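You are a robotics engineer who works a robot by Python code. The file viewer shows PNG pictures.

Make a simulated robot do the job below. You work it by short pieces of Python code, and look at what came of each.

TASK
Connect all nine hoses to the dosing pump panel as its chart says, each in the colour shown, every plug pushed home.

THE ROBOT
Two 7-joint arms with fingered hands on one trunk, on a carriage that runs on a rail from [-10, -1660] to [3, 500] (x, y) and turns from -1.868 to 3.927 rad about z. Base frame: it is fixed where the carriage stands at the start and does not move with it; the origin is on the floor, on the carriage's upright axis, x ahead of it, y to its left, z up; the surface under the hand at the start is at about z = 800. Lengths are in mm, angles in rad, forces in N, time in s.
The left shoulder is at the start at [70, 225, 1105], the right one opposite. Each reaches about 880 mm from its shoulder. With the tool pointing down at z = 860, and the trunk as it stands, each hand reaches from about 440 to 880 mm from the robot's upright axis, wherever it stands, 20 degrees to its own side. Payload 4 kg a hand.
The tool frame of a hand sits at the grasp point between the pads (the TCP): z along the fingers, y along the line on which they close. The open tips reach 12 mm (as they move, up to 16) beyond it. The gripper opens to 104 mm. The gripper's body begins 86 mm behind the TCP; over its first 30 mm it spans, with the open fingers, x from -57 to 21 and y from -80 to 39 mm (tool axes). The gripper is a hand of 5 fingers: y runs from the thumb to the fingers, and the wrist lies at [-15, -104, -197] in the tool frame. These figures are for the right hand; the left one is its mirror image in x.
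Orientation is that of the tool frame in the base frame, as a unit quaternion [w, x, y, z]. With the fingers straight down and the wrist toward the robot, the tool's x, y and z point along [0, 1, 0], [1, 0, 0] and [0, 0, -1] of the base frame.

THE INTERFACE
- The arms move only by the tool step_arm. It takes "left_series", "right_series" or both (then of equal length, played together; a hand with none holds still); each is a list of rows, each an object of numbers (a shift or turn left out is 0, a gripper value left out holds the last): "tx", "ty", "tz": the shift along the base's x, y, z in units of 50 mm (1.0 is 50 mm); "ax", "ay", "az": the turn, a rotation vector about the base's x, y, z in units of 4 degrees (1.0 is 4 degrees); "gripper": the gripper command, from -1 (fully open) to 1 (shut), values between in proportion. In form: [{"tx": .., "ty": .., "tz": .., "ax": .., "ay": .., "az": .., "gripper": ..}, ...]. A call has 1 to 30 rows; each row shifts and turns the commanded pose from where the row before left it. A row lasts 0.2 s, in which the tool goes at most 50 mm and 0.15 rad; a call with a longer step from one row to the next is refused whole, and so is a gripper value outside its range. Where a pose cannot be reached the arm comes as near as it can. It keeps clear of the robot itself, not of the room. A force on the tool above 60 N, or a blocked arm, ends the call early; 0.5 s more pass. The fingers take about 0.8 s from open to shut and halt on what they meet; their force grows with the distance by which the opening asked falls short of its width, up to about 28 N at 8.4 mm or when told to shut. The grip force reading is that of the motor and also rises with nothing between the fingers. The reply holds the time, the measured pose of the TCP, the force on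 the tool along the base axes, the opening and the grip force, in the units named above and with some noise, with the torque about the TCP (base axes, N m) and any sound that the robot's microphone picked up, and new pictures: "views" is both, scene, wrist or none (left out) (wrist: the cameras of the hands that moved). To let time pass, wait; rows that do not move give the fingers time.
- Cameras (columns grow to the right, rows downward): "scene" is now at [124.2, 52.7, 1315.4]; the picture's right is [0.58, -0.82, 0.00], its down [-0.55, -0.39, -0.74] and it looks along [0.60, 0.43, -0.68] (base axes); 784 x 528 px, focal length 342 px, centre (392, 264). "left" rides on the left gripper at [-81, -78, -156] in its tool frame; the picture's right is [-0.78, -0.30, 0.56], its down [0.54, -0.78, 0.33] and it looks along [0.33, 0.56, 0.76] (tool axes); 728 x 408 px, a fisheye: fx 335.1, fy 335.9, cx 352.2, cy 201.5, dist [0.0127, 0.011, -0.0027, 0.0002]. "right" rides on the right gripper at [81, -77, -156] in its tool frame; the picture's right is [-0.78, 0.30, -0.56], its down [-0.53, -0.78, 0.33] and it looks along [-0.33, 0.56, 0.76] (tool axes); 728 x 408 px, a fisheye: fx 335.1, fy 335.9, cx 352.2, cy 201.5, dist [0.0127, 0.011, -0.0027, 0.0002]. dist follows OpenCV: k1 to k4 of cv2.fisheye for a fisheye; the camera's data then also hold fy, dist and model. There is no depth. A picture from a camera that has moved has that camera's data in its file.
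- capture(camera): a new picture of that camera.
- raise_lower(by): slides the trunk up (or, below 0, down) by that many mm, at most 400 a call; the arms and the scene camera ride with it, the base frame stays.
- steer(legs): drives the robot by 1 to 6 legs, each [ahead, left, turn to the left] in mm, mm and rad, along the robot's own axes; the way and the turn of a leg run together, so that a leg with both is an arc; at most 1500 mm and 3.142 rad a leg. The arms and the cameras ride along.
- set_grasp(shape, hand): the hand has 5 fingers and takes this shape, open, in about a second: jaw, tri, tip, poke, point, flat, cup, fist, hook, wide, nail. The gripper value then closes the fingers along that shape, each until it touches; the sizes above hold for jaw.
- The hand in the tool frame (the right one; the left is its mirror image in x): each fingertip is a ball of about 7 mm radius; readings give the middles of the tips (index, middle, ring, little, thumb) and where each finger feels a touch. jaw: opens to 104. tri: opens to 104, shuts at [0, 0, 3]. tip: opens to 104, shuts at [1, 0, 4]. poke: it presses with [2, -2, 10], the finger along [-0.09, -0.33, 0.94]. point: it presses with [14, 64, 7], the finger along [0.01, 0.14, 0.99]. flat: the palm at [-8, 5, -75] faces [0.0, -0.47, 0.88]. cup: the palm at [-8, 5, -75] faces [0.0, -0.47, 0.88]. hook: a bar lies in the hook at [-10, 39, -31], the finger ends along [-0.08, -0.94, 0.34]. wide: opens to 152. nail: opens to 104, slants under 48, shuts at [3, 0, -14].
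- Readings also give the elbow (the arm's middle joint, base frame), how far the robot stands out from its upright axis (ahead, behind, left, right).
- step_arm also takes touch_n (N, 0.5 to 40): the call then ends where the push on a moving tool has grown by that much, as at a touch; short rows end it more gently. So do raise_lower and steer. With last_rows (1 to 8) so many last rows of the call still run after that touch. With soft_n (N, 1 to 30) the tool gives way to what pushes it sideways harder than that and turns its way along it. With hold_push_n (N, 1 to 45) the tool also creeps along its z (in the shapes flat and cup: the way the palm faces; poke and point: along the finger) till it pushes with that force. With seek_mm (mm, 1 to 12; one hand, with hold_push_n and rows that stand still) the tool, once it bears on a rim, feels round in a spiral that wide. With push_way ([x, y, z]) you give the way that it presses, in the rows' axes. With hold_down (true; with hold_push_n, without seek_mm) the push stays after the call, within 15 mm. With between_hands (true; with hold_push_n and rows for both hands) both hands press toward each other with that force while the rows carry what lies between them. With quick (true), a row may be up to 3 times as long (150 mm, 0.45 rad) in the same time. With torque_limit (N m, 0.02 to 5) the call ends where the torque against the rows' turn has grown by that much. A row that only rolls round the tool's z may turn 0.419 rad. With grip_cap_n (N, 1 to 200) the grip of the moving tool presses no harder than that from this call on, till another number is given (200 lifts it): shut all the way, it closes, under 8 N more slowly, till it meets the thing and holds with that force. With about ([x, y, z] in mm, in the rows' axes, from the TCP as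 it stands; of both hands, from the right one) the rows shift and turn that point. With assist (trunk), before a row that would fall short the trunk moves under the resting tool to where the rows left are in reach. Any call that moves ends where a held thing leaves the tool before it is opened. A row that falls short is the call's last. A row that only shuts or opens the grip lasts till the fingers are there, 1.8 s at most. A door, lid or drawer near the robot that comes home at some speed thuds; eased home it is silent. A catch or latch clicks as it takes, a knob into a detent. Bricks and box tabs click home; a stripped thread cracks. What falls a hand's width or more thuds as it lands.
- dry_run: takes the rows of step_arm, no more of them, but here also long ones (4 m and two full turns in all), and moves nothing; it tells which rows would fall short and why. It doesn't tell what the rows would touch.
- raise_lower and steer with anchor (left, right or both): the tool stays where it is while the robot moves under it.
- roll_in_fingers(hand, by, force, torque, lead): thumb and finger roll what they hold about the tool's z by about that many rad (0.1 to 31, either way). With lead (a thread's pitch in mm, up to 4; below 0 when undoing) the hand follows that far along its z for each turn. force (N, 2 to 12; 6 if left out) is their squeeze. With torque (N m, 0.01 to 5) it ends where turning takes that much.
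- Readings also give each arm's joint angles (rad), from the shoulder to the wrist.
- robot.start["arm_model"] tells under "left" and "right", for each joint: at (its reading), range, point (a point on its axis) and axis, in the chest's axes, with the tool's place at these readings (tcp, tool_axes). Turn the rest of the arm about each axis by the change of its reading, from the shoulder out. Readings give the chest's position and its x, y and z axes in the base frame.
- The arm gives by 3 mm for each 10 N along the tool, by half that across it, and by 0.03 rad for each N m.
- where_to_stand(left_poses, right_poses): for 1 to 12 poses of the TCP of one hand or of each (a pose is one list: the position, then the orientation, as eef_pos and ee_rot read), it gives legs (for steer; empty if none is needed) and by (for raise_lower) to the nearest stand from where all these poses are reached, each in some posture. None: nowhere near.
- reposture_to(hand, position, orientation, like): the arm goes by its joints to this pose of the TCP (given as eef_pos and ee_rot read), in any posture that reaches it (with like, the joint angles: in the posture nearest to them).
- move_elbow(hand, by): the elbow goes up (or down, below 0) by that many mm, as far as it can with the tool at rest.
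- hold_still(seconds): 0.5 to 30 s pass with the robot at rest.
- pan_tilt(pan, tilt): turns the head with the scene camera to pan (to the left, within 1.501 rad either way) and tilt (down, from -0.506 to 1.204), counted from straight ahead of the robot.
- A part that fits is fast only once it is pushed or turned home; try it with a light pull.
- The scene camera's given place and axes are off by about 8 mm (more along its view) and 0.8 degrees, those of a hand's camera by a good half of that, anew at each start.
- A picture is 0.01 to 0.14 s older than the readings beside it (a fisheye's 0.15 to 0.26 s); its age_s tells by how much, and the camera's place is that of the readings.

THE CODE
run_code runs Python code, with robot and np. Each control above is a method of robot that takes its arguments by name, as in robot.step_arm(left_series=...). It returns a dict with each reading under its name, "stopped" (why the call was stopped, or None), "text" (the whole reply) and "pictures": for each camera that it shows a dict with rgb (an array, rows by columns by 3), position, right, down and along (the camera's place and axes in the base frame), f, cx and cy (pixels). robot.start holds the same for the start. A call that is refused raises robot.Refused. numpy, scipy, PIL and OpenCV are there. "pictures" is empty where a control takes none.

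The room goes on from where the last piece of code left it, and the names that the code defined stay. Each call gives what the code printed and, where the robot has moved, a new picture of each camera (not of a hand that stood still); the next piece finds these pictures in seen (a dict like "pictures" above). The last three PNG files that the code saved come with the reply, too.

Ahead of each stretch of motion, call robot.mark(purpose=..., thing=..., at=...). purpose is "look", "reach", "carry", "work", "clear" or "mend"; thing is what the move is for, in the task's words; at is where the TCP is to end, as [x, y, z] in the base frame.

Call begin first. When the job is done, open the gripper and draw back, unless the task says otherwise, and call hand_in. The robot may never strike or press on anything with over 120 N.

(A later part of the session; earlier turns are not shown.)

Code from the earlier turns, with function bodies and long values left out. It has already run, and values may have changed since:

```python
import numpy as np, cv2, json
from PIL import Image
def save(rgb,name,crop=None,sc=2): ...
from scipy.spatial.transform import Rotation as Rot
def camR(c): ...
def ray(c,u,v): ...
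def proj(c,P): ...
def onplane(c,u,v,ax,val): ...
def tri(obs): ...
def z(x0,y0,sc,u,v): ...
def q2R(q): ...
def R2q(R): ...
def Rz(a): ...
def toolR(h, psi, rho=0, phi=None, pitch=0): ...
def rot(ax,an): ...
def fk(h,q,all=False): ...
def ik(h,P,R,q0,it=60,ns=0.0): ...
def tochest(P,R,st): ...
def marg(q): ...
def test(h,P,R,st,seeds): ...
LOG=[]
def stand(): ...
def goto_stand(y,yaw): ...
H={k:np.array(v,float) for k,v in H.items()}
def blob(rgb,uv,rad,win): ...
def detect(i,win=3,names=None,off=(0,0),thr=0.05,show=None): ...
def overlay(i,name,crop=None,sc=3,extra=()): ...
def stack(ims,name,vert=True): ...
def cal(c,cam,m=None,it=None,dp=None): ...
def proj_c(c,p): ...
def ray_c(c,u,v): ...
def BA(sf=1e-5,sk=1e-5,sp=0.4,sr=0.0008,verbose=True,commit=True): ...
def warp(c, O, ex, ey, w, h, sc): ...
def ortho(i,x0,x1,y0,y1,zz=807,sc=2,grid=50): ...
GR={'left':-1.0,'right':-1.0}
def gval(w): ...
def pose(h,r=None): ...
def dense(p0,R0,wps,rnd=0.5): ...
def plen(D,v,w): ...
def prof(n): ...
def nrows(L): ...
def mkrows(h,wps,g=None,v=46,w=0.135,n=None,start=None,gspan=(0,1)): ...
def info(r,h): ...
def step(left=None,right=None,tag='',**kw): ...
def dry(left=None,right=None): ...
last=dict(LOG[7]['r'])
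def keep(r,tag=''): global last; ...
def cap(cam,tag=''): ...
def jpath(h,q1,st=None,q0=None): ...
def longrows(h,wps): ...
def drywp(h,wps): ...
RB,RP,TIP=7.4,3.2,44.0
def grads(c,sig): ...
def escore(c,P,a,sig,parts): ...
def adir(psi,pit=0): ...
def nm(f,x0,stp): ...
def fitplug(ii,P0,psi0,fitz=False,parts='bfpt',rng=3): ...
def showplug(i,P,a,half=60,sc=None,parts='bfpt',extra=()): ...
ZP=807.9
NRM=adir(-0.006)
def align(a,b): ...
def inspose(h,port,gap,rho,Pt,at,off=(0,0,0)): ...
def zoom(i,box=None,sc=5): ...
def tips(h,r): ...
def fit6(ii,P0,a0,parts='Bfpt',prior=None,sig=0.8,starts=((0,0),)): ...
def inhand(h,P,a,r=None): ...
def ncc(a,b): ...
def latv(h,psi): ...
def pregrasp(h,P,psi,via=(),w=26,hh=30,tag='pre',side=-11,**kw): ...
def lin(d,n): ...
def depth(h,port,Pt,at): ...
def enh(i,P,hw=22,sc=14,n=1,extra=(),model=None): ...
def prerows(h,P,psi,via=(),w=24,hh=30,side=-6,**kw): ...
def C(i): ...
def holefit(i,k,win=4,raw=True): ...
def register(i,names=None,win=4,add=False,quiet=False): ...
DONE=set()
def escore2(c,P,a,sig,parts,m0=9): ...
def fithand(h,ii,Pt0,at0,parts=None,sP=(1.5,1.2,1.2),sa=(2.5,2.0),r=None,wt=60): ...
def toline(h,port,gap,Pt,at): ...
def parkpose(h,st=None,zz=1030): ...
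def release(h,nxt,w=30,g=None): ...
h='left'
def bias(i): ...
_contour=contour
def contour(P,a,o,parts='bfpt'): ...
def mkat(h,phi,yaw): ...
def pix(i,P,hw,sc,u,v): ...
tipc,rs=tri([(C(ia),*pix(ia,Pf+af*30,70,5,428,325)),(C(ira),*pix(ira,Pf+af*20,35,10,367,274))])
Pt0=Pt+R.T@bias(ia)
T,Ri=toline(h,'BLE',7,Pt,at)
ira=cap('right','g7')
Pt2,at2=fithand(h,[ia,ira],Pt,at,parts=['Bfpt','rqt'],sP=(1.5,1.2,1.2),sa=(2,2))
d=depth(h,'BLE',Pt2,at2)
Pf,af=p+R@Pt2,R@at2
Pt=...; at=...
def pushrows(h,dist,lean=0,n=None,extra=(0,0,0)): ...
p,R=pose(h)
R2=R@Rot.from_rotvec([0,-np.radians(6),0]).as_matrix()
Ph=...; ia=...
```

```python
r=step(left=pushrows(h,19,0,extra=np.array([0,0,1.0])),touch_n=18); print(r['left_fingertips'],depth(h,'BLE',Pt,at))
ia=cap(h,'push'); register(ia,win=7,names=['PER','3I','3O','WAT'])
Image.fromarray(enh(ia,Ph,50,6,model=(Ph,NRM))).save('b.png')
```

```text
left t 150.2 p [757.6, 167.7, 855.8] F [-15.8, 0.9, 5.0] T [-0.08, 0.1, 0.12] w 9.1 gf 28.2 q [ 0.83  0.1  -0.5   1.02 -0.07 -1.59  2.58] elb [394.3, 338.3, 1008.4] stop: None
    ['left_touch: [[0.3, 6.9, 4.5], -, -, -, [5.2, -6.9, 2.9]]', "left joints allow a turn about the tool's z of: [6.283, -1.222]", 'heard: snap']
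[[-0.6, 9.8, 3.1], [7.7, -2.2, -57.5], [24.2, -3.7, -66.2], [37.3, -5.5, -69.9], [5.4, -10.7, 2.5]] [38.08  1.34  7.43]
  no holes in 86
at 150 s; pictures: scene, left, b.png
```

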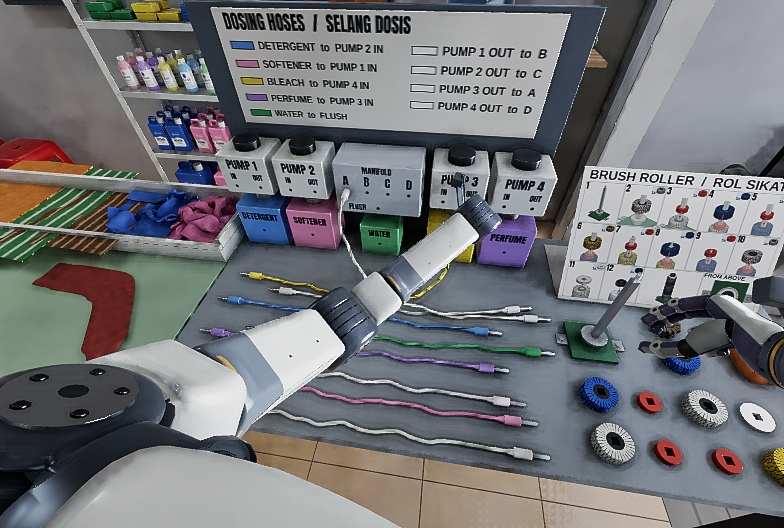

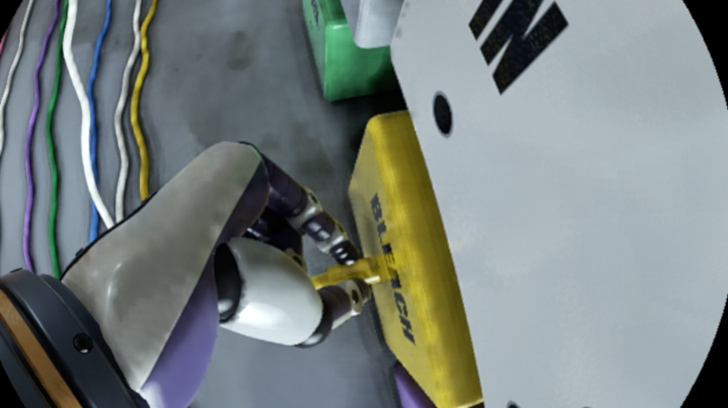

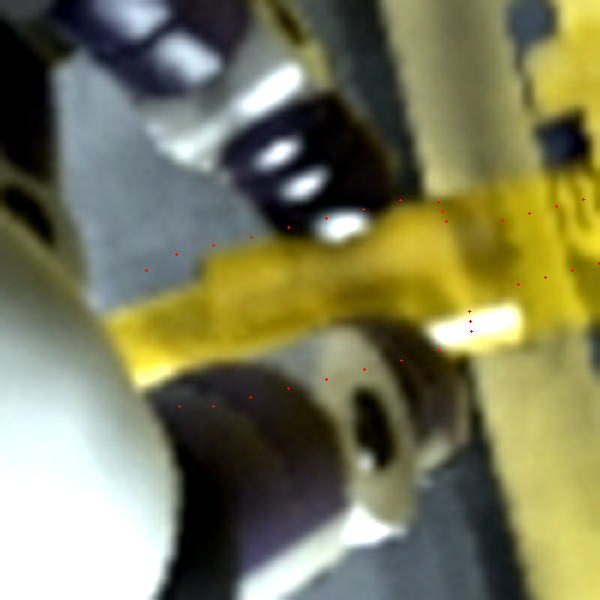

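```python
def pull(h):
    f=-np.array(last[h+'_ft_force'])@NRM
    d=max(f,0)*0.42+4.0
    r=step(**{h:lin(-NRM*d,5)+[{},{}]}); F=np.array(r[h+'_mean force'])@NRM; print('  pull force %.1f'%F); return F
F=pull(h)
ia=cap(h,'pull'); register(ia,win=8,names=['PER','3I','3O','WAT'])
Image.fromarray(enh(ia,Ph,50,6,model=(Ph,NRM))).save('b.png')
if F>1.5:
    DONE.add('BLE')
    robot.mark(purpose="clear",thing="yellow hose plug in BLEACH",at=[625,70,930])
    PHI=np.radians(4)
    rows=release(h,[((625,70,930),toolR(h,-1.1,0.1,phi=np.radians(12)))]); print(len(rows),dry(left=rows)['text'].split('\n')[0]); step(left=rows)
    keep(robot.set_grasp(shape='tri',hand='left')); GR['left']=-1.0
    ip=cap(h,'over'); ir_=cap('right','over'); register(ip,add=True); register(ir_,add=True)
```

```text
left t 151.6 p [754.4, 168.7, 856.7] F [3.3, 0.3, 2.5] T [0.0, -0.03, 0.02] w 8.1 gf 27.6 q [ 0.81  0.11 -0.5   1.06 -0.08 -1.61  2.59] elb [394.6, 339.1, 1004.9] stop: None
    ['left_mean force: [3.21, 0.01, 2.54]', 'left_touch: [[0.3, 6.1, 3.5], -, -, -, [3.3, -6.1, 3.6]]', 'right_mean force: [0.21, 0.18, -0.11]', "left joints allow a turn about the tool's z of: [6.283, -1.396]"]
  pull force 3.2
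  reg 87 left ['3I'] shift [-0.84  1.46  0.08] rot [ 0.11 -0.11 -0.06] rms 0.01
16 every row is in reach
left t 156.3 p [624.4, 70.1, 927.2] F [-0.2, 0.0, 0.3] T [-0.02, 0.0, 0.02] w 30.3 gf 0.1 q [ 0.89  0.2  -0.86  1.51  0.21 -1.8   1.62] elb [413.4, 363.4, 1021.2] stop: None
    ["left joints allow a turn about the tool's z of: [3.491, -1.745]"]
  reg 88 left ['1I', '1O', '2I', '2O', 'B', 'C', 'D', 'F', '3I', '3O', 'DET', 'SOF', 'PER'] shift [0.42 0.81 0.41] rot [0.55 0.36 0.72] rms 0.24
  reg 89 right ['3O', '4I', '4O', 'WAT', 'PER'] shift [0.01 0.23 0.42] rot [ 0.13 -0.54  0.02] rms 0.04
at 157 s; pictures: scene, left, b.png
```

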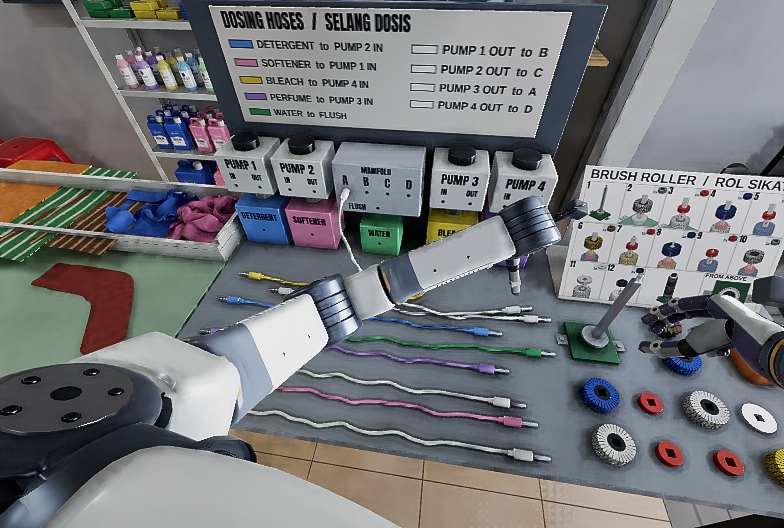

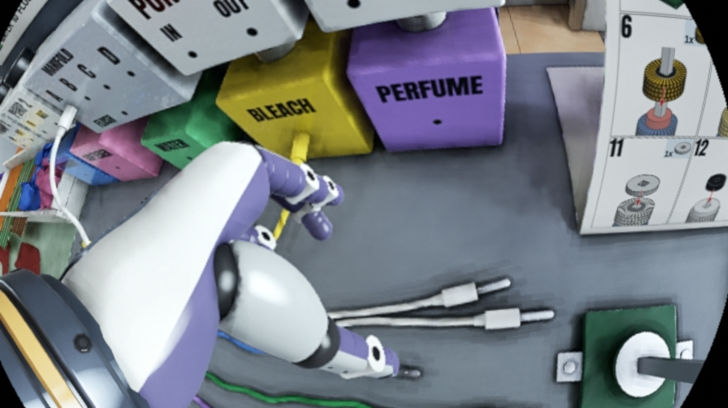

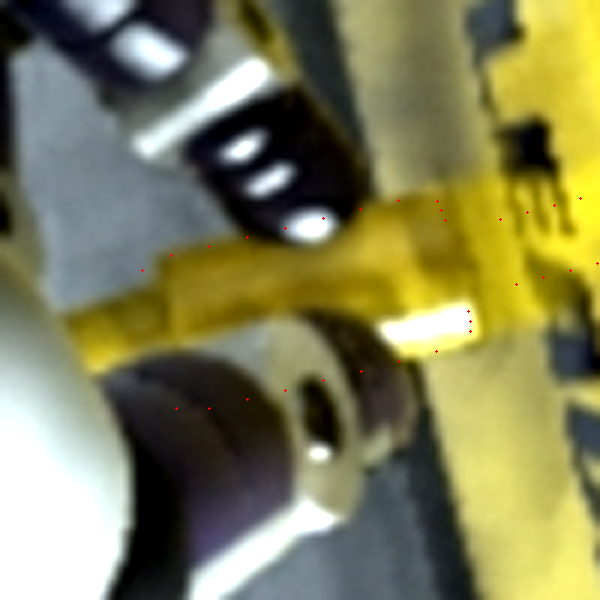

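```python
save(LOG[ir_]['c']['rgb'],'a.png',(0,0,440,300),3)
print('post top',tri([(C(75),357,121),(C(76),616,93),(C(74),639,278)]))
print('post base',tri([(C(76),555,193),(C(74),595,335),(C(88),641,367)]))
print('sign',tri([(C(75),301,181),(C(74),558,298),(C(88),581,233)]),tri([(C(74),586,165),(C(10),538,20)]),onplane(C(88),547,68,2,800))
Pw,psw,sc_=fitplug([ip,ir_],(630,2,808),np.radians(-83),fitz=True); print(Pw,np.degrees(psw),sc_)
Image.fromarray(ortho(ip,580,680,-90,100,807,4,20)).save('b.png')
```

```text
post top (array([ 563.44, -138.98, 1011.46]), [array([-0.1,  4.1]), array([ 0. , -0.3]), array([ 0.5, -1.9])])
post base (array([ 561.89, -136.34,  834.76]), [array([0.2, 0.9]), array([-0.8, -0.3]), array([ 2.2, -0.6])])
sign (array([674.63, -93.99, 808.12]), [array([ 1.1, -0.4]), array([-0.4, -0.4]), array([-1. ,  1.4])]) (array([ 825.46,  -95.3 , 1065.97]), [array([ 0. , -0.1]), array([0. , 0.1])]) [870.97 -97.1  800.  ]
[625.09  14.44 809.11] -75.9619578361155 6.525314660758201
at 157 s; pictures: a.png, b.png
```

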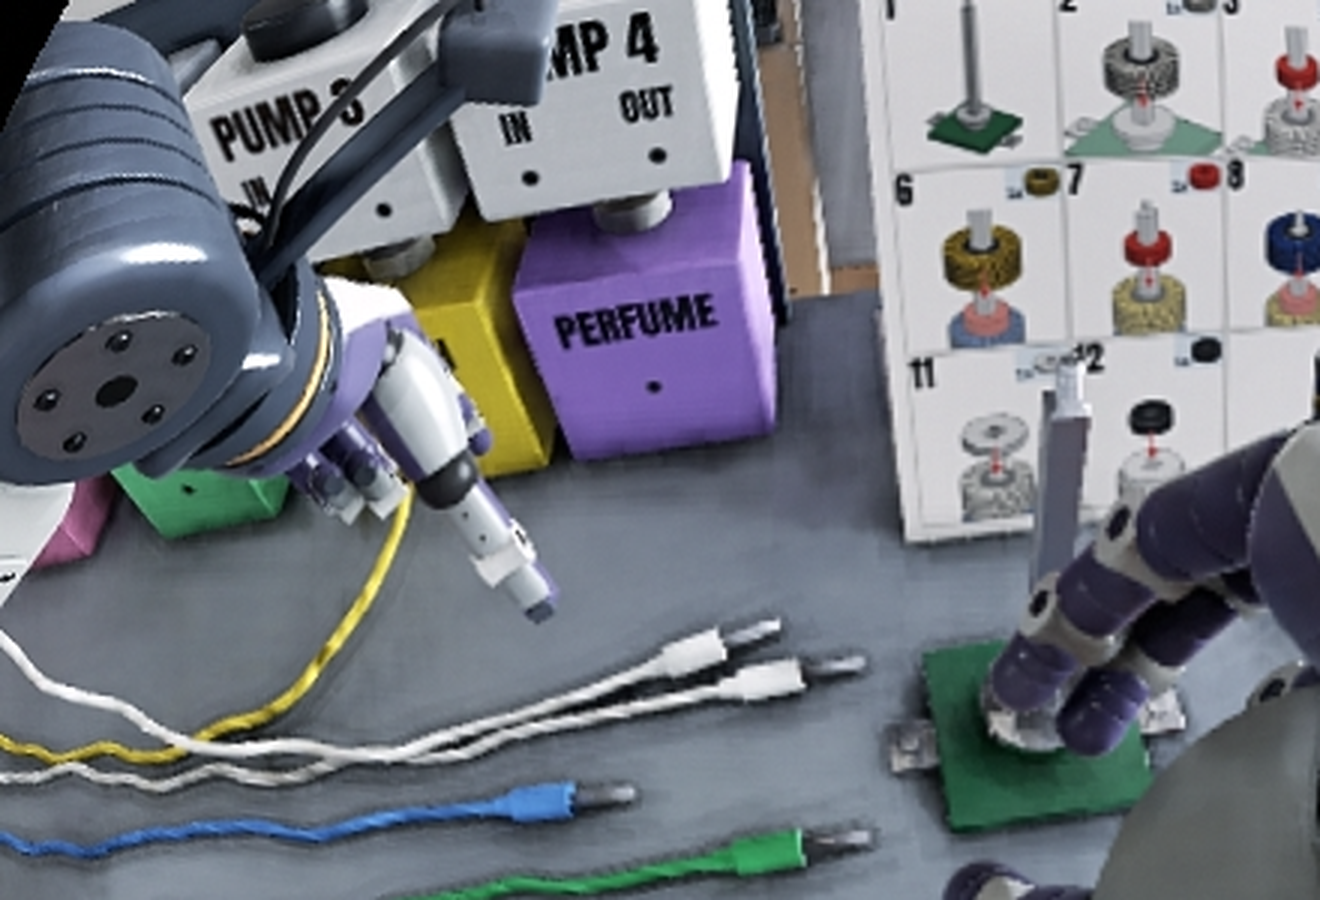

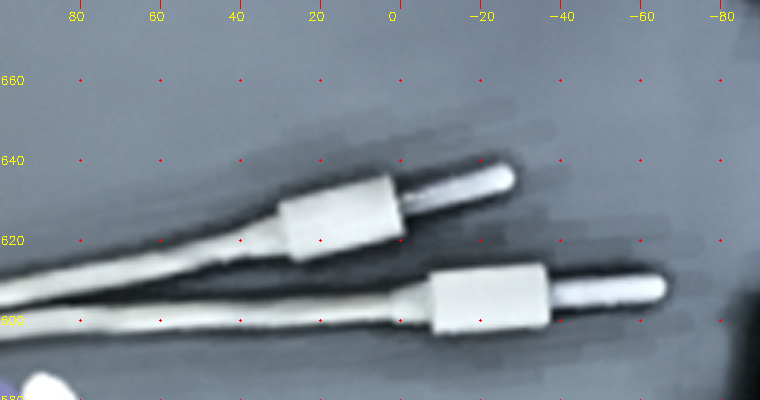

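```python
def handpts(h,shape,w):
    t=w/2+7; L=[]
    for x in ((9,-9) if shape=='tri' else (1,)):
        L+=[(x,t,3.7,7),(x,t+8,-15,8),(x,max(t+14,30),-33,9),(x*.8,28,-52,10),(8 if x>0 else -9,25,-70,12)]
    if shape!='tri': L+=[(-11,12,-29,8),(-12,30,-28,8),(-10,25,-70,12)]
    L+=[(0,-t,3,7.5),(1,-t-10,-20,9),(5,-t/2-32,-50,11),(8,-42,-78,14),(-28,12,-35,8),(-32,28,-34,8),(-46,20,-44,8),(-15,5,-90,33),(-40,0,-85,16),(-15,-35,-110,34),(-15,-60,-138,36),(-15,-104,-197,62),(82,-87,-163,19),(55,-85,-160,8),(30,-82,-158,8)]
    L=np.array(L,float)
    if h=='left': L[:,0]*=-1
    return L
def boxd(Q,lo,hi): d=np.maximum(np.array(lo)-Q,Q-np.array(hi)); return np.linalg.norm(np.maximum(d,0),axis=1)+np.minimum(d.max(1),0)
def segd(Q,a,b): a=np.array(a,float);b=np.array(b,float); t=np.clip((Q-a)@(b-a)/((b-a)@(b-a)),0,1); return np.linalg.norm(Q-a-t[:,None]*(b-a),axis=1)
def clear(h,p,R,shape='tri',w=15,skip=()):
    L=handpts(h,shape,w); Q=p+L[:,:3]@R.T; Qp=Q.copy(); Qp[:,0]-=0.0066*(Q[:,1]-345); o={}
    o['panel']=np.minimum(boxd(Qp,(770.8,-30,800),(870,721,1062)),boxd(Qp,(866,-60,800),(900,750,1340)))
    o['knob']=np.min([segd(Q,(820,y,1050),(820,y,1060))-28 for y in(30,165,525,660)],axis=0)
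    o['post']=segd(Q,(563,-138,800),(563,-138,1012))-10
    Qs=Q.copy(); Qs[:,1]=np.maximum(Q[:,1]+93,0); o['sign']=segd(Qs,(672,0,800),(825,0,1066))-2
    o['tray']=boxd(Q,(680,735,800),(950,1500,875))
    for k in DONE:
        if k not in skip: o[k]=np.minimum(segd(Q,H[k],H[k]-NRM*25)-7.5,segd(Q,H[k],H[k]-NRM*40)-5)
    return {k:(round(float((v-L[:,3]).min()),0),int((v-L[:,3]).argmin())) for k,v in o.items()}
def checkrows(h,rows,shape='tri',w=15,lim=15,skip=(),start=None):
    p,R=pose(h) if start is None else start; best={}
    for j,x in enumerate(rows):
        p=p+50*np.array([x.get(k,0) for k in('tx','ty','tz')]); R=Rot.from_rotvec(np.radians(4*np.array([x.get(k,0) for k in('ax','ay','az')]))).as_matrix()@R
        for k,v in clear(h,p,R,shape,w,skip).items():
            if v[0]<lim and (k not in best or v[0]<best[k][0]): best[k]=(*v,j)
    t=[l for l in dry(**{h:rows})['text'].split('\n') if 'fingertips' not in l] if start is None and len(rows)<=30 else ['n/a']
    print('  rows',len(rows),t,'near:',best); return 'every row' in t[0] and all(v[0]>0 for v in best.values())
def truepose(i):
    e=LOG[i]; p,R=pose(e['cam'],e['r']); c0=cal(e['c'],e['cam']); c1=C(i); D=camR(c1)@camR(c0).T
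    return c1['position']+D@(p-c0['position']),D@R
def fitfull(h,ii,Pt0,at0,parts,sP=(1.5,0.9,1.0),sa=(2.5,2.0),b0=(0,0,0),sb=0.5,wt=60):
    p,R=truepose(ii[0]); cs=[C(i) for i in ii]; sg=1 if h=='right' else -1
    x0=np.r_[Pt0,np.degrees(np.arctan2(at0[2],sg*at0[0])),np.degrees(np.arcsin(at0[1])),b0]; sd=np.r_[sP,sa,[sb]*3]
    def sc(x,s_):
        P=p+R@x[:3]; a=R@mkat(h,*x[3:5]); return [escore2(c,P+(x[5:] if j else 0),a,s_,pp) for j,(c,pp) in enumerate(zip(cs,parts))]
    f=lambda x,s_:-wt*sum(sc(x,s_))+0.5*(((x-x0)/sd)**2).sum()
    rng=np.random.default_rng(0); cand=sorted([(f(x,1.2),tuple(x)) for x in [x0]+list(x0+sd*rng.normal(size=(100,8))*0.9)])[:3]; res=[]
    for _,x in cand:
        x,_=nm(lambda x:f(x,1.2),x,sd*.5); x,v=nm(lambda x:f(x,0.8),x,sd*.3); res.append((float(v),tuple(x)))
    res.sort(); tip=lambda x:p+np.array(x[5:])+R@(np.array(x[:3])+mkat(h,*x[3:5])*TIP); x=np.array(res[0][1])
    print('  fit',x,'alts',[(round(v-res[0][0],1),(tip(y)-tip(x)).round(1).tolist()) for v,y in res[1:]],'sc',np.round(sc(x,.8),2))
    return dict(p=p+x[5:],R=R,Pt=x[:3],at=mkat(h,*x[3:5]),P=p+x[5:]+R@x[:3],a=R@mkat(h,*x[3:5]),b=x[5:])
def lookplug(h,P,psi,i,parts='bfpt',rng=3,quiet=False):
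    register(i,win=6,quiet=True); P,psi,sc_=fitplug([i],P[:2],psi,parts=parts,rng=rng); p,R=truepose(i)
    print('  plug',P,'psi %.1f sc %.1f'%(np.degrees(psi),sc_),'in tool',R.T@(P-p),'bias',p-pose(h,LOG[i]['r'])[0]); return P,psi
def down(h,P,psi,i,s0=4.0,nudge=0,off=0.5,w=23):
    n_=latv(h,psi); a_=adir(psi); Rg=toolR(h,psi); st=truepose(i)
    if nudge:
        T0=P-a_*s0+n_*3; T0[2]=818.5; T1=T0+n_*(nudge+3.5)
        rows=mkrows(h,[(T0+[0,0,8],Rg,6),(T0,Rg,3),(T1,Rg)],v=11,start=st); r=step(**{h:rows}); return cap(h,'nudge')
    T0=P-a_*s0+n_*off; T0[2]=815.0
    step(**{h:mkrows(h,[(T0+[0,0,min(12,max(0.5,(st[0][2]-815)*.6))],Rg,8),(T0,Rg)],v=16,start=st,g=gval(w))})
    step(**{h:[dict(tz=-0.03)]*7},touch_n=3); return cap(h,'open')
robot.mark(purpose="reach",thing="right plug of the first white hose",at=[624,18,811])
rl=prerows(h,Pw,psw,w=23,hh=30,side=-6)
if checkrows(h,rl,w=60):
    step(left=rl); ip=cap(h,'pre'); Pw,psw=lookplug(h,Pw,psw,ip)
    i0=down(h,Pw,psw,ip,nudge=9); Pw2,psw2=lookplug(h,Pw+latv(h,psw)*8,psw+0.05,i0,rng=4.5)
    stack([showplug(ip,Pw,adir(psw)),showplug(i0,Pw2,adir(psw2))],'a.png',False)
```

```text
rows 5 ['every row is in reach'] near: {}
left t 158.7 p [617.5, 15.8, 842.1] F [0.3, 0.4, 0.4] T [-0.03, 0.02, 0.01] w 25.6 gf 2.3 q [ 0.89  0.07 -1.05  1.21  0.14 -1.56  1.5 ] elb [401.5, 324.3, 1019.3] stop: None
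    ["left joints allow a turn about the tool's z of: [2.443, -0.873]"]
  plug [625.82  14.94 807.9 ] psi -75.7 sc 5.3 in tool [-0.98  7.6  35.48] bias [0.22 0.64 1.15]
left t 160.3 p [640.4, 22.7, 818.1] F [-0.5, -1.0, 1.0] T [0.03, 0.01, 0.02] w 22.4 gf 0.1 q [ 0.89  0.06 -1.04  1.1   0.13 -1.46  1.49] elb [402.5, 314.6, 1019.1] stop: None
    ["left joints allow a turn about the tool's z of: [2.269, -0.698]"]
  plug [633.2   17.41 807.9 ] psi -74.9 sc 5.3 in tool [-2.93 -6.94 11.77] bias [-1.33  0.05  1.31]
at 160 s; pictures: scene, left, a.png
```

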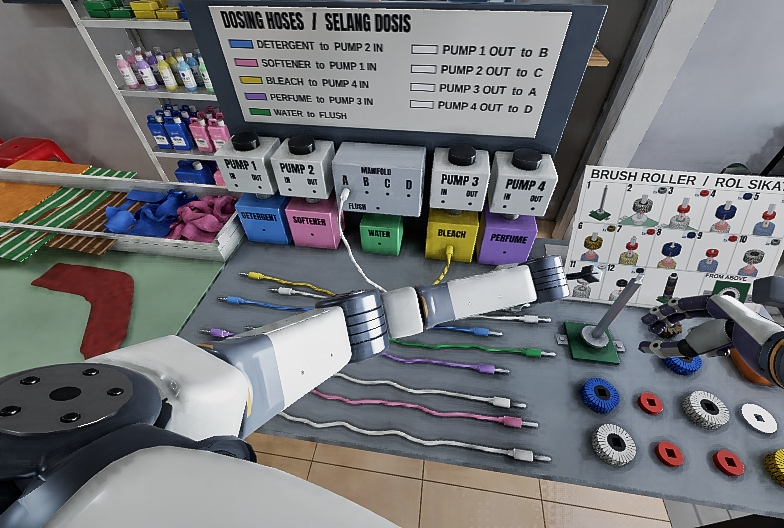

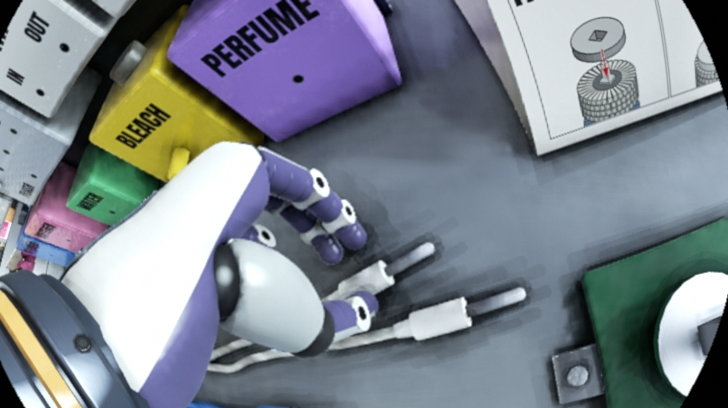

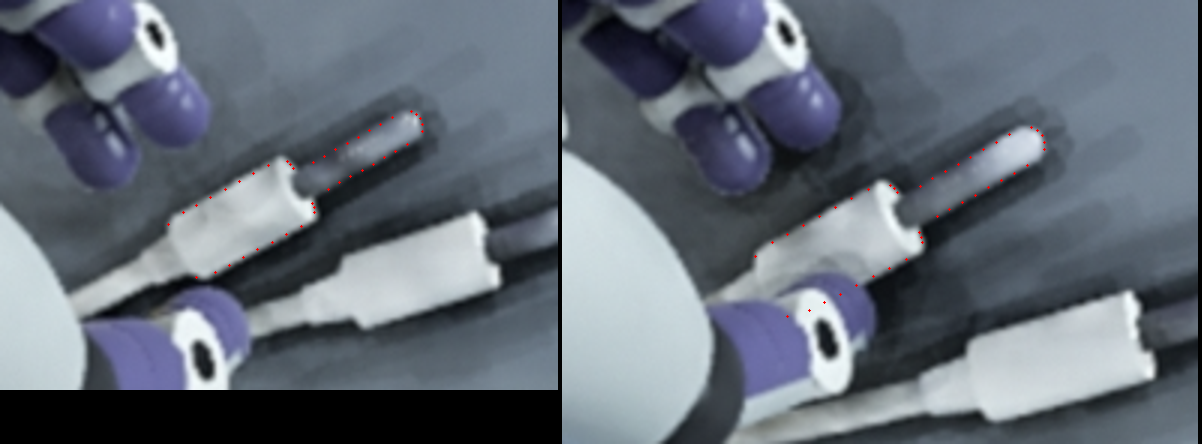

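```python
OTH={'left':'right','right':'left'}
def close(h,cap_=8):
    r=step(**{h:[dict(gripper=1.0)]},grip_cap_n=cap_); t=r.get(h+'_touch'); return t
def carry(h,port,rho,Pt,at,via=(),gap=45,shape='tri',lift=40,v=36,dryonly=False):
    p,R=pose(h); T,Ri=inspose(h,port,gap,rho,Pt,at); Th,_=inspose(h,port,-33,rho,Pt,at)
    wp=[(p+[0,0,lift],R,lift*.85)]+list(via)+[(T-NRM*14,Ri,14),(T,Ri)]
    rows=mkrows(h,wp,v=v,w=0.14); print('  at home:',{k:x for k,x in clear(h,Th-NRM*3,Ri,shape).items() if x[0]<12})
    drywp(h,[(w[0],w[1]) for w in wp]+[(Th,Ri)])
    if not checkrows(h,rows[:30],shape) or dryonly: return None
    robot.mark(purpose="carry",thing=THING,at=[float(x) for x in Th])
    r=step(**{h:rows[:30]})
    if len(rows)>30 and not r['stopped']: r=step(**{h:rows[30:]})
    return r
def measure(h,port,Pt,at,parts=('Bfpt','bfpt'),scene=None,sa=(2.5,2.0),sP=(1.5,.9,1.),pred=None,show=True):
    ii=[cap(h,'m'),cap(OTH[h],'m')]; parts=list(parts)
    if scene: ii.append(cap('scene','m')); parts.append(scene)
    names=[k for k in H if k not in DONE]
    ob=register(ii[0],names=names,win=7)
    for i in ii[1:]: register(i,names=names,win=2.5,quiet=True)
    b0=np.zeros(3); sb=0.5
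    if not ob:
        sb=1.0
        if pred is not None: p,R=truepose(ii[0]); b0=0.65*(pred-p); print('  pred-read',pred-p)
    F=fitfull(h,ii,Pt,at,parts,sP=sP,sa=sa,b0=b0,sb=sb); F['ii']=ii; F['d']=F['P']+F['a']*TIP-H[port]; F['reg']=bool(ob)
    print('  tip-hole',F['d'],'axis err deg',np.degrees(F['a']-NRM)[1:])
    if show: showfit(F,port)
    return F
def showfit(F,port,name='b.png'):
    ims=[]
    for j,i in enumerate(F['ii']):
        P=F['P']-(F['b'] if j==0 else 0); dist=np.linalg.norm(P-C(i)['position']); hw=int(np.clip(9500/dist+6,18,52))
        ims.append(enh(i,P+F['a']*18,hw,max(4,int(round(240/hw))),model=(P,F['a']),extra=[H[port]]))
    stack(ims,name,False)
THING='white hose plug to PUMP 3 OUT'
i0=down(h,Pw2,psw2,i0,off=2); Pw,psw=lookplug(h,Pw2,psw2,i0); p,R=truepose(i0); Pt=R.T@(Pw-p); print(last.get('left_touch'))
if 2<abs(Pt[0])<5.3:
    t=close(h); Pt=np.array([Pt[0],-0.5,4.5]); at=mkat(h,4,-0.7)
    if t and t[0] and t[1] and t[4]:
        if carry(h,'3O',0.8,Pt,at): F=measure(h,'3O',Pt,at)
```

```text
left t 161.3 p [636.3, 21.0, 812.7] F [0.0, -0.3, 1.0] T [0.0, 0.02, 0.02] w 22.4 gf 0.1 q [ 0.88  0.05 -1.05  1.09  0.11 -1.47  1.52] elb [395.6, 311.5, 1018.1] stop: None
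    ["left joints allow a turn about the tool's z of: [2.269, -0.698]"]
left t 162.6 p [637.1, 19.6, 812.5] F [0.3, 0.0, 0.3] T [-0.01, -0.02, 0.03] w 23.1 gf 0.1 q [ 0.88  0.05 -1.05  1.09  0.11 -1.47  1.51] elb [396.7, 313.8, 1014.2] stop: stopped in row 4 (left hand): the force on the tool changed by as much as was asked; the commanded pose now lies on the row's line, as far along as the tool got
    ["left joints allow a turn about the tool's z of: [2.269, -0.698]", "stopped in row 4 (left hand): the force on the tool changed by as much as was asked; the commanded pose now lies on the row's line, as far along as the tool got"]
  plug [634.43  17.94 807.9 ] psi -74.6 sc 5.7 in tool [-1.19 -3.65  4.71] bias [0.41 0.76 0.04]
[[0.3, 6.1, 3.5], None, None, None, [3.3, -6.1, 3.6]]
at 163 s; pictures: scene, left
```

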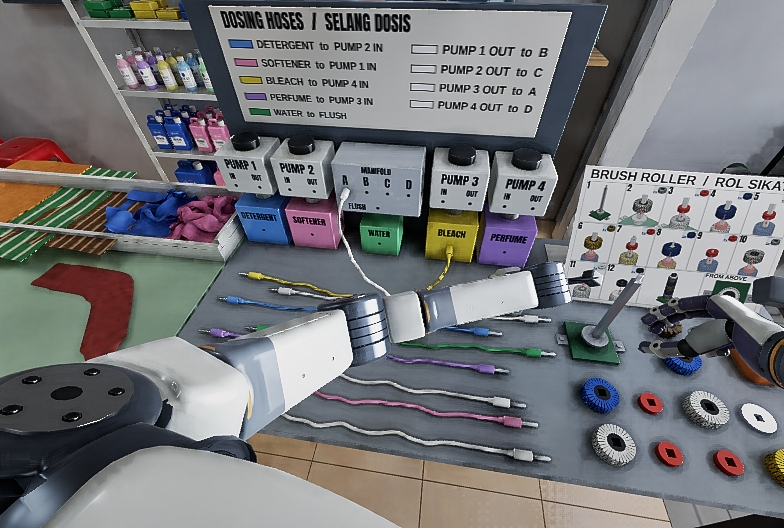

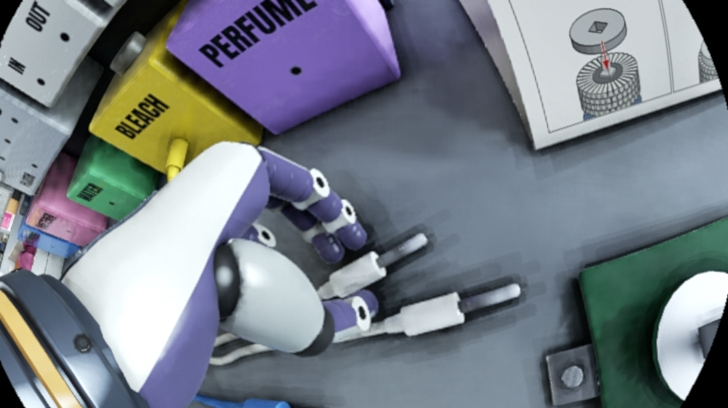

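```python
def shiftclose(h,Pt,s0=4.0,cap_=8):
    p,R=pose(h); sg=1 if h=='right' else -1; a=R@mkat(h,np.degrees(PHI),0); ds=sg*Pt[0]-s0; d=a*ds+R[:,1]*np.clip(Pt[1]+0.5,-2,2)*(abs(Pt[1]+.5)>2); d[2]=0
    rows=lin(d,2) if np.linalg.norm(d)>1.3 else []
    r=step(**{h:rows+[dict(gripper=1.0)]},grip_cap_n=cap_); i=cap(h,'shut'); register(i,win=6,quiet=True); p,R=truepose(i)
    P0=p+R@np.array([sg*(s0 if rows else sg*Pt[0]),-0.5,4.6]); a0=R@mkat(h,np.degrees(PHI),0)
    P,psi,sc_=fitplug([i],P0[:2],np.arctan2(a0[1],a0[0]),parts='Bfpt',rng=1.5); Pt=R.T@(P-p); at=R.T@adir(psi); print('  held',Pt,at,'sc %.1f'%sc_)
    return r.get(h+'_touch'),Pt,at
t,Pt,at=shiftclose(h,Pt)
if t and t[0] and t[1] and t[4]:
    Pt=np.array([Pt[0],-0.5,4.6]); at=mkat(h,4,-0.7)
    if carry(h,'3O',0.8,Pt,at): F=measure(h,'3O',Pt,at)
```

```text
left t 163.7 p [632.8, 22.3, 812.9] F [0.3, 0.7, 2.9] T [-0.03, 0.03, 0.03] w 9.5 gf 1.6 q [ 0.87  0.06 -1.05  1.11  0.1  -1.48  1.52] elb [392.6, 314.4, 1014.3] stop: None
    ['left_touch: [[-9.0, 5.5, 4.7], [9.9, 7.6, 5.7], -, -, [-1.8, -12.9, 8.1]]', "left joints allow a turn about the tool's z of: [2.269, -0.698]"]
  held [-5.64 -2.13  6.22] [-1.   -0.03  0.07] sc 6.0
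  at home: {'panel': (4.0, 0)}
['every row is in reach']
  rows 14 ['every row is in reach'] near: {}
left t 167.0 p [675.2, 139.0, 988.6] F [0.0, 0.0, 0.1] T [0.01, 0.03, -0.03] w 10.7 gf 8.2 q [ 0.99  0.36 -0.58  1.34  0.84 -1.92  2.49] elb [445.9, 411.6, 1063.1] stop: None
    ['left_touch: [[-9.2, 5.8, 3.4], [6.7, 8.1, 4.2], -, -, [-0.5, -7.7, 4.1]]', "left joints allow a turn about the tool's z of: [2.269, -0.698]"]
  reg 94 left ['3I', '3O', '4I'] shift [-1.54  0.06 -0.44] rot [-0.21 -0.42  0.28] rms 0.07
  fit [-5.24 -1.64  4.86  2.12 -4.19 -0.11  0.14 -0.13] alts [(0.0, [0.0, -0.0, -0.0]), (0.0, [0.0, 0.0, -0.0])] sc [0.48 0.46]
  tip-hole [-46.57  -1.65   2.23] axis err deg [-1.34  3.67]
at 167 s; pictures: scene, left, b.png
```

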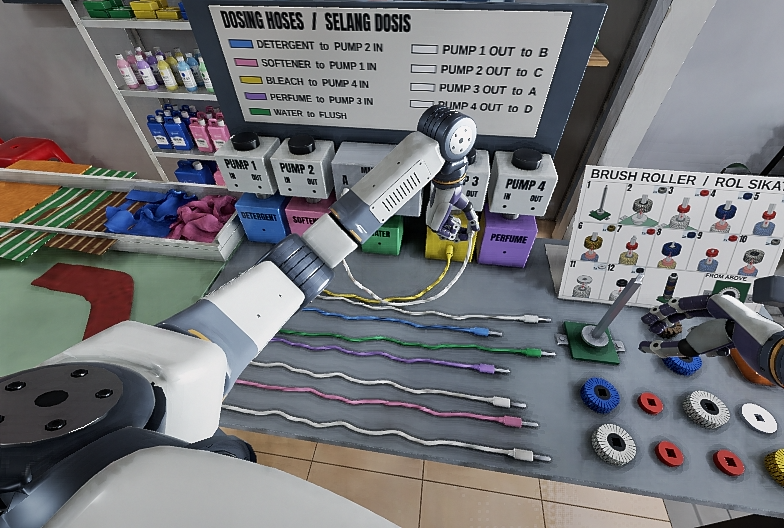

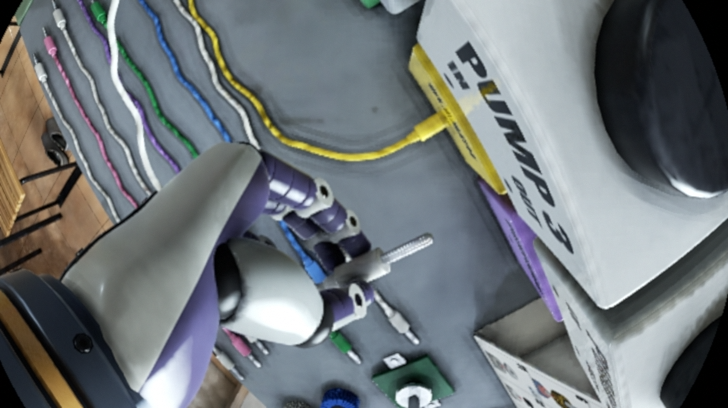

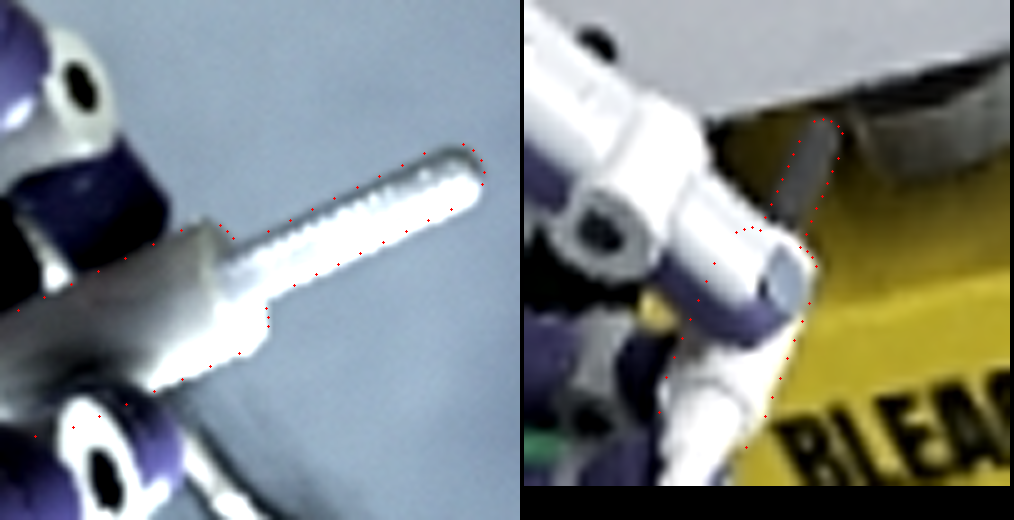

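```python
def lineup(h,port,F,gap=8,frac=1.0):
    D=align(F['a'],NRM); D=Rot.from_rotvec(Rot.from_matrix(D).as_rotvec()*frac).as_matrix(); R2=D@F['R']; T=H[port]-NRM*gap-R2@(F['Pt']+F['at']*TIP)
    L=np.linalg.norm(T-F['p']); wp=[(T-NRM*min(14,L*.35),R2,10),(T,R2)]
    r=step(**{h:mkrows(h,wp,v=20,w=0.08,start=(F['p'],F['R']))}); return T
def enter(h,port,F,deep=16):
    d=F['d']; lat=-(d-(d@NRM)*NRM); g=-d@NRM
    robot.mark(purpose="work",thing=THING.replace(' to ',' into '),at=[float(x) for x in F['p']+lat+NRM*(g+30)])
    p0,_=pose(h); r=step(**{h:lin(lat+NRM*min(1.5,g*.3),1)+lin(NRM*(g+deep-1.5),int((g+deep)/2.6))},touch_n=3.5)
    dep=(pose(h)[0]-p0)@NRM-g; print('  depth %.1f'%dep); return dep
def home(h,port,dep,lean=0,cap_=26,tn=22,over=6):
    r=step(**{h:pushrows(h,30-dep+over,lean)},touch_n=tn,grip_cap_n=cap_); sn='snap' in r['text']; print('  SNAP' if sn else '  no snap'); return sn
T=lineup(h,'3O',F); F2=measure(h,'3O',F['Pt'],F['at'],sa=(1.3,1.3),sP=(.8,.7,.8),pred=T)
if np.abs(F2['d'][1:]).max()<3.5:
    dep=enter(h,'3O',F2)
    if dep>5: sn=home(h,'3O',dep)
```

```text
left t 168.4 p [713.7, 140.1, 988.4] F [0.6, 0.0, 0.2] T [0.03, -0.07, -0.03] w 10.8 gf 8.3 q [ 1.11  0.31 -0.58  1.07  0.84 -1.87  2.38] elb [457.3, 389.9, 1091.3] stop: None
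    ['left_touch: [[-9.5, 5.6, 3.6], [5.9, 7.8, 3.8], -, -, [-1.1, -7.5, 4.6]]', "left joints allow a turn about the tool's z of: [2.094, -0.873]"]
  no holes in 96
  pred-read [-1.74 -0.34  0.6 ]
  fit [-5.34 -1.78  4.66  2.04 -4.29 -1.38 -0.18  0.42] alts [(0.0, [-0.0, -0.0, 0.0]), (0.0, [-0.0, -0.0, 0.0])] sc [0.38 0.43]
  tip-hole [-7.53  0.29  0.33] axis err deg [0.04 0.28]
left t 171.1 p [733.4, 140.9, 988.8] F [0.5, 0.5, -0.3] T [-0.02, -0.03, -0.01] w 11.0 gf 7.5 q [ 1.16  0.28 -0.58  0.93  0.83 -1.83  2.32] elb [460.9, 378.1, 1110.9] stop: stopped in row 10 (left hand): the force on the tool changed by as much as was asked; the commanded pose now lies on the row's line, as far along as the tool got
    ['left_touch: [[-8.0, 5.9, 4.7], [6.2, 8.7, 3.9], -, -, [-0.9, -8.5, 3.9]]', "left joints allow a turn about the tool's z of: [2.094, -0.524]", "stopped in row 10 (left hand): the force on the tool changed by as much as was asked; the commanded pose now lies on the row's line, as far along as the tool got"]
  depth 12.2
left t 173.5 p [751.6, 140.2, 988.6] F [-14.4, 2.8, -1.7] T [-0.04, -0.33, 0.2] w 7.1 gf 26.1 q [ 1.23  0.25 -0.59  0.77  0.81 -1.77  2.25] elb [470.2, 362.8, 1128.1] stop: None
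    ['left_touch: [[-10.3, 5.2, 5.4], [8.8, 7.4, 4.1], -, -, [1.0, -6.5, 3.8]]', "left joints allow a turn about the tool's z of: [2.094, -0.175]"]
  no snap
at 174 s; pictures: scene, left, b.png
```

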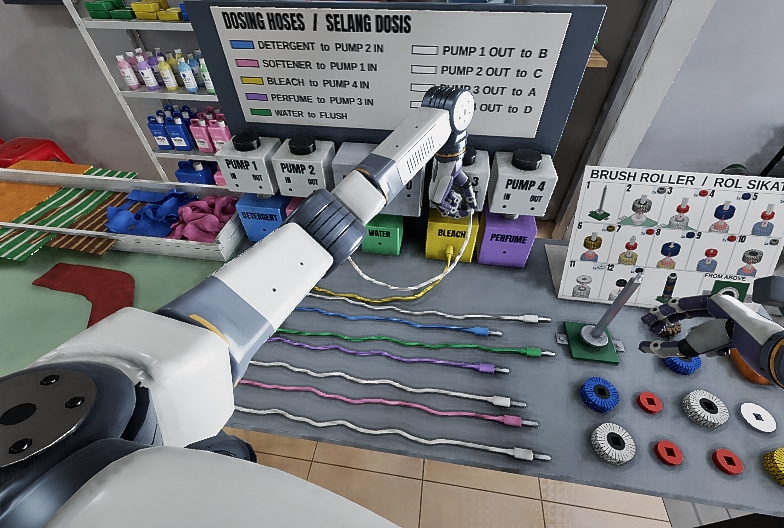

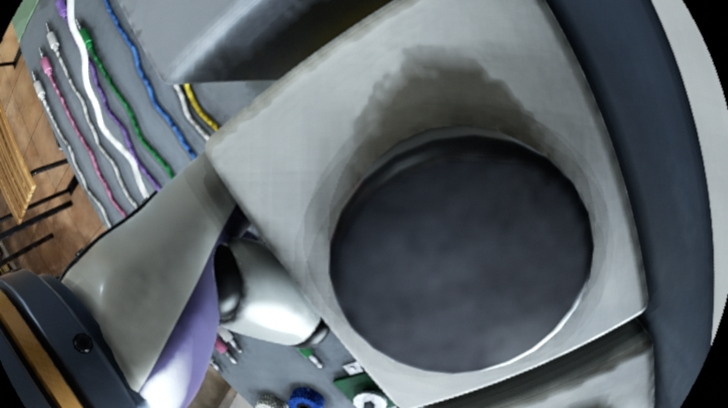

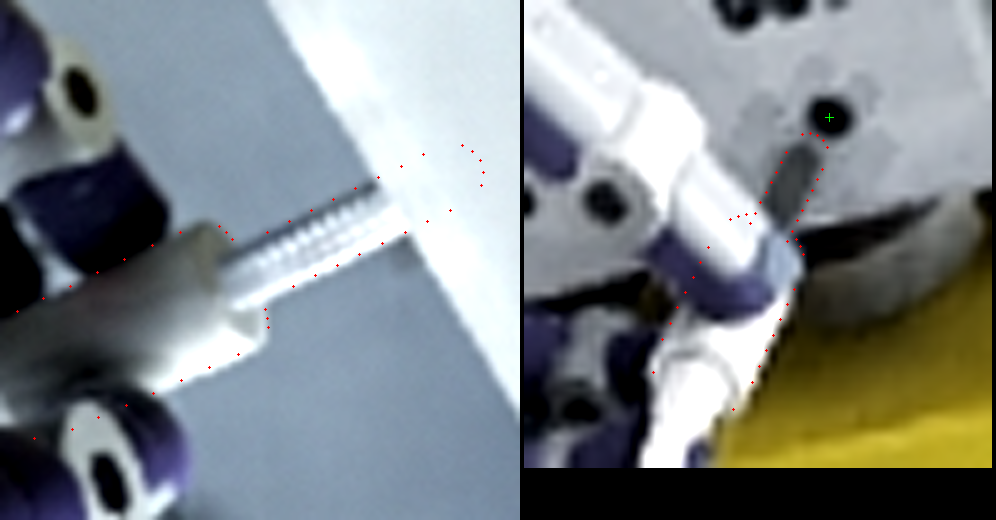

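```python
rows=pushrows(h,-5,8,n=4)
r=step(left=rows,grip_cap_n=5)
r=step(left=[dict(gripper=1.0)]+pushrows(h,10,0,n=5),touch_n=22,grip_cap_n=26); sn='snap' in r['text']; print(sn)
ir_=cap('right','push'); register(ir_,win=2.5,quiet=True); Ph=H['3O']-NRM*14
Image.fromarray(enh(ir_,Ph,26,10,model=(Ph,NRM))).save('b.png')
```

```text
left t 174.8 p [750.9, 140.4, 989.6] F [0.3, 1.0, 2.4] T [0.01, -0.04, -0.06] w 8.8 gf 5.6 q [ 1.14  0.29 -0.59  0.98  0.75 -1.77  2.42] elb [463.2, 379.4, 1099.3] stop: None
    ['left_touch: [[-7.6, 6.0, 6.1], [9.5, 6.8, 4.9], -, -, [-0.1, -7.6, 5.2]]', "left joints allow a turn about the tool's z of: [2.269, -0.698]", 'heard: snap']
left t 176.3 p [756.4, 141.4, 991.1] F [-15.4, 4.6, 2.4] T [0.06, -0.01, -0.02] w 6.5 gf 26.4 q [ 1.16  0.28 -0.59  0.92  0.75 -1.75  2.39] elb [466.1, 375.4, 1109.0] stop: None
    ['left_touch: [[-8.8, 5.2, 6.2], [12.0, 6.4, 4.8], -, -, [1.6, -7.4, 4.0]]', "left joints allow a turn about the tool's z of: [2.269, -0.524]"]
False
at 176 s; pictures: scene, left, b.png
```

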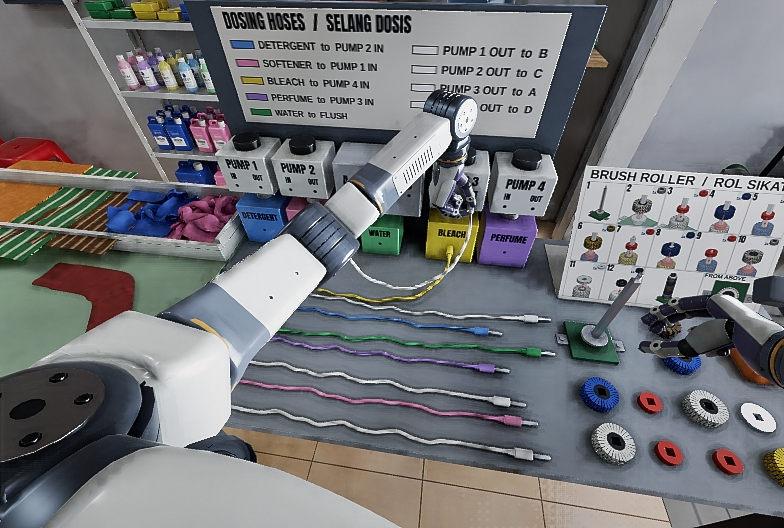

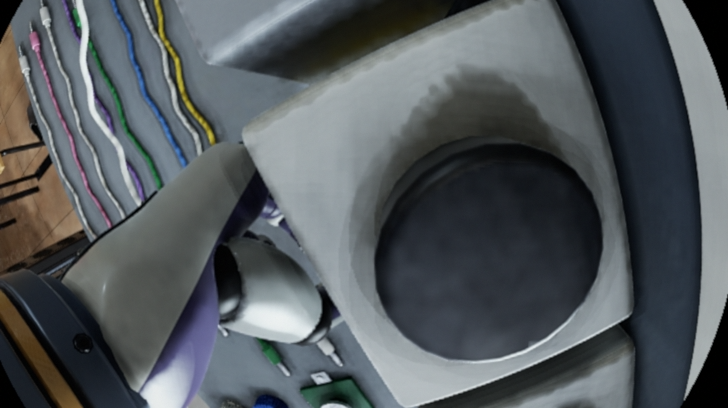

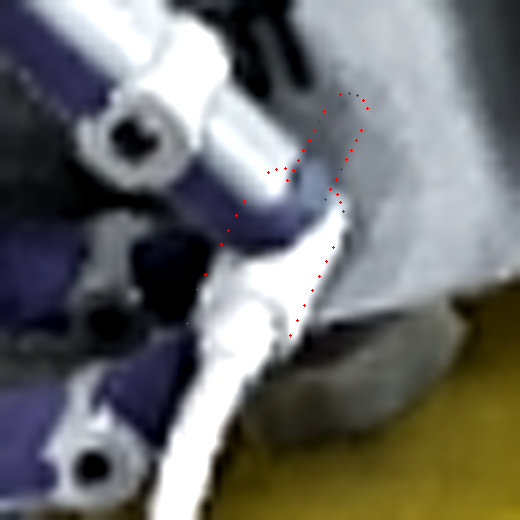

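```python
F_=pull(h)
if F_>1.2:
    DONE.add('3O')
    robot.mark(purpose="clear",thing="white hose plug in PUMP 3 OUT",at=[470,85,930])
    PHI=np.radians(30)
    rows=release(h,[((560,90,1010),toolR(h,-0.9,0.3,phi=np.radians(20)),60),((468,85,915),toolR(h,-np.pi/2))])
    if checkrows(h,rows,w=30,skip=('3O',),lim=10) or True:
        step(left=rows)
        robot.mark(purpose="reach",thing="right plug of the purple hose",at=[472,85,812])
        keep(robot.set_grasp(shape='tip',hand='left')); GR['left']=-1.0
        ip=cap(h,'over'); ir_=cap('right','over'); register(ip,add=True); register(ir_,add=True)
        Pw,psw=lookplug(h,np.array([471.6,81,ZP]),-np.pi/2,ip)
        save(LOG[ir_]['c']['rgb'],'a.png',(0,0,440,408),2.5)
```

```text
left t 178.2 p [751.7, 141.7, 991.4] F [0.6, 2.5, 3.0] T [0.01, -0.05, 0.0] w 6.5 gf 12.6 q [ 1.14  0.29 -0.59  0.98  0.75 -1.77  2.42] elb [461.9, 382.4, 1102.1] stop: None
    ['left_mean force: [1.91, 2.0, 3.48]', 'left_touch: [[-7.8, 5.3, 6.0], [9.2, 7.2, 4.5], -, -, [-0.9, -8.1, 4.8]]', 'right_mean force: [-0.04, 0.22, -0.05]', "left joints allow a turn about the tool's z of: [2.269, -0.698]"]
  pull force 1.9
  rows 19 ['every row is in reach'] near: {'panel': (3.0, 0, 0)}
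left t 184.2 p [467.0, 82.8, 912.8] F [-0.4, 0.0, -0.1] T [0.03, 0.02, 0.03] w 31.1 gf 0.1 q [ 0.94  0.66 -1.42  2.19  0.26 -1.39  2.04] elb [426.1, 507.3, 1061.3] stop: None
    ["left joints allow a turn about the tool's z of: [6.283, -1.396]"]
  reg 99 left ['B', 'C', 'D', 'F', 'SOF', 'WAT', 'PER'] shift [-0.42 -0.57  0.24] rot [ 0.31  0.45 -0.45] rms 0.08
  reg 100 right ['C', 'D', 'F', '3I', '4I', '4O', 'WAT', 'PER'] shift [-0.05  0.57  0.47] rot [ 0.47 -0.39 -0.44] rms 0.07
  plug [471.74  80.2  807.9 ] psi -90.6 sc 4.8 in tool [50.97  5.63 92.07] bias [-0.4  -0.69  0.24]
at 185 s; pictures: scene, right, left, a.png
```

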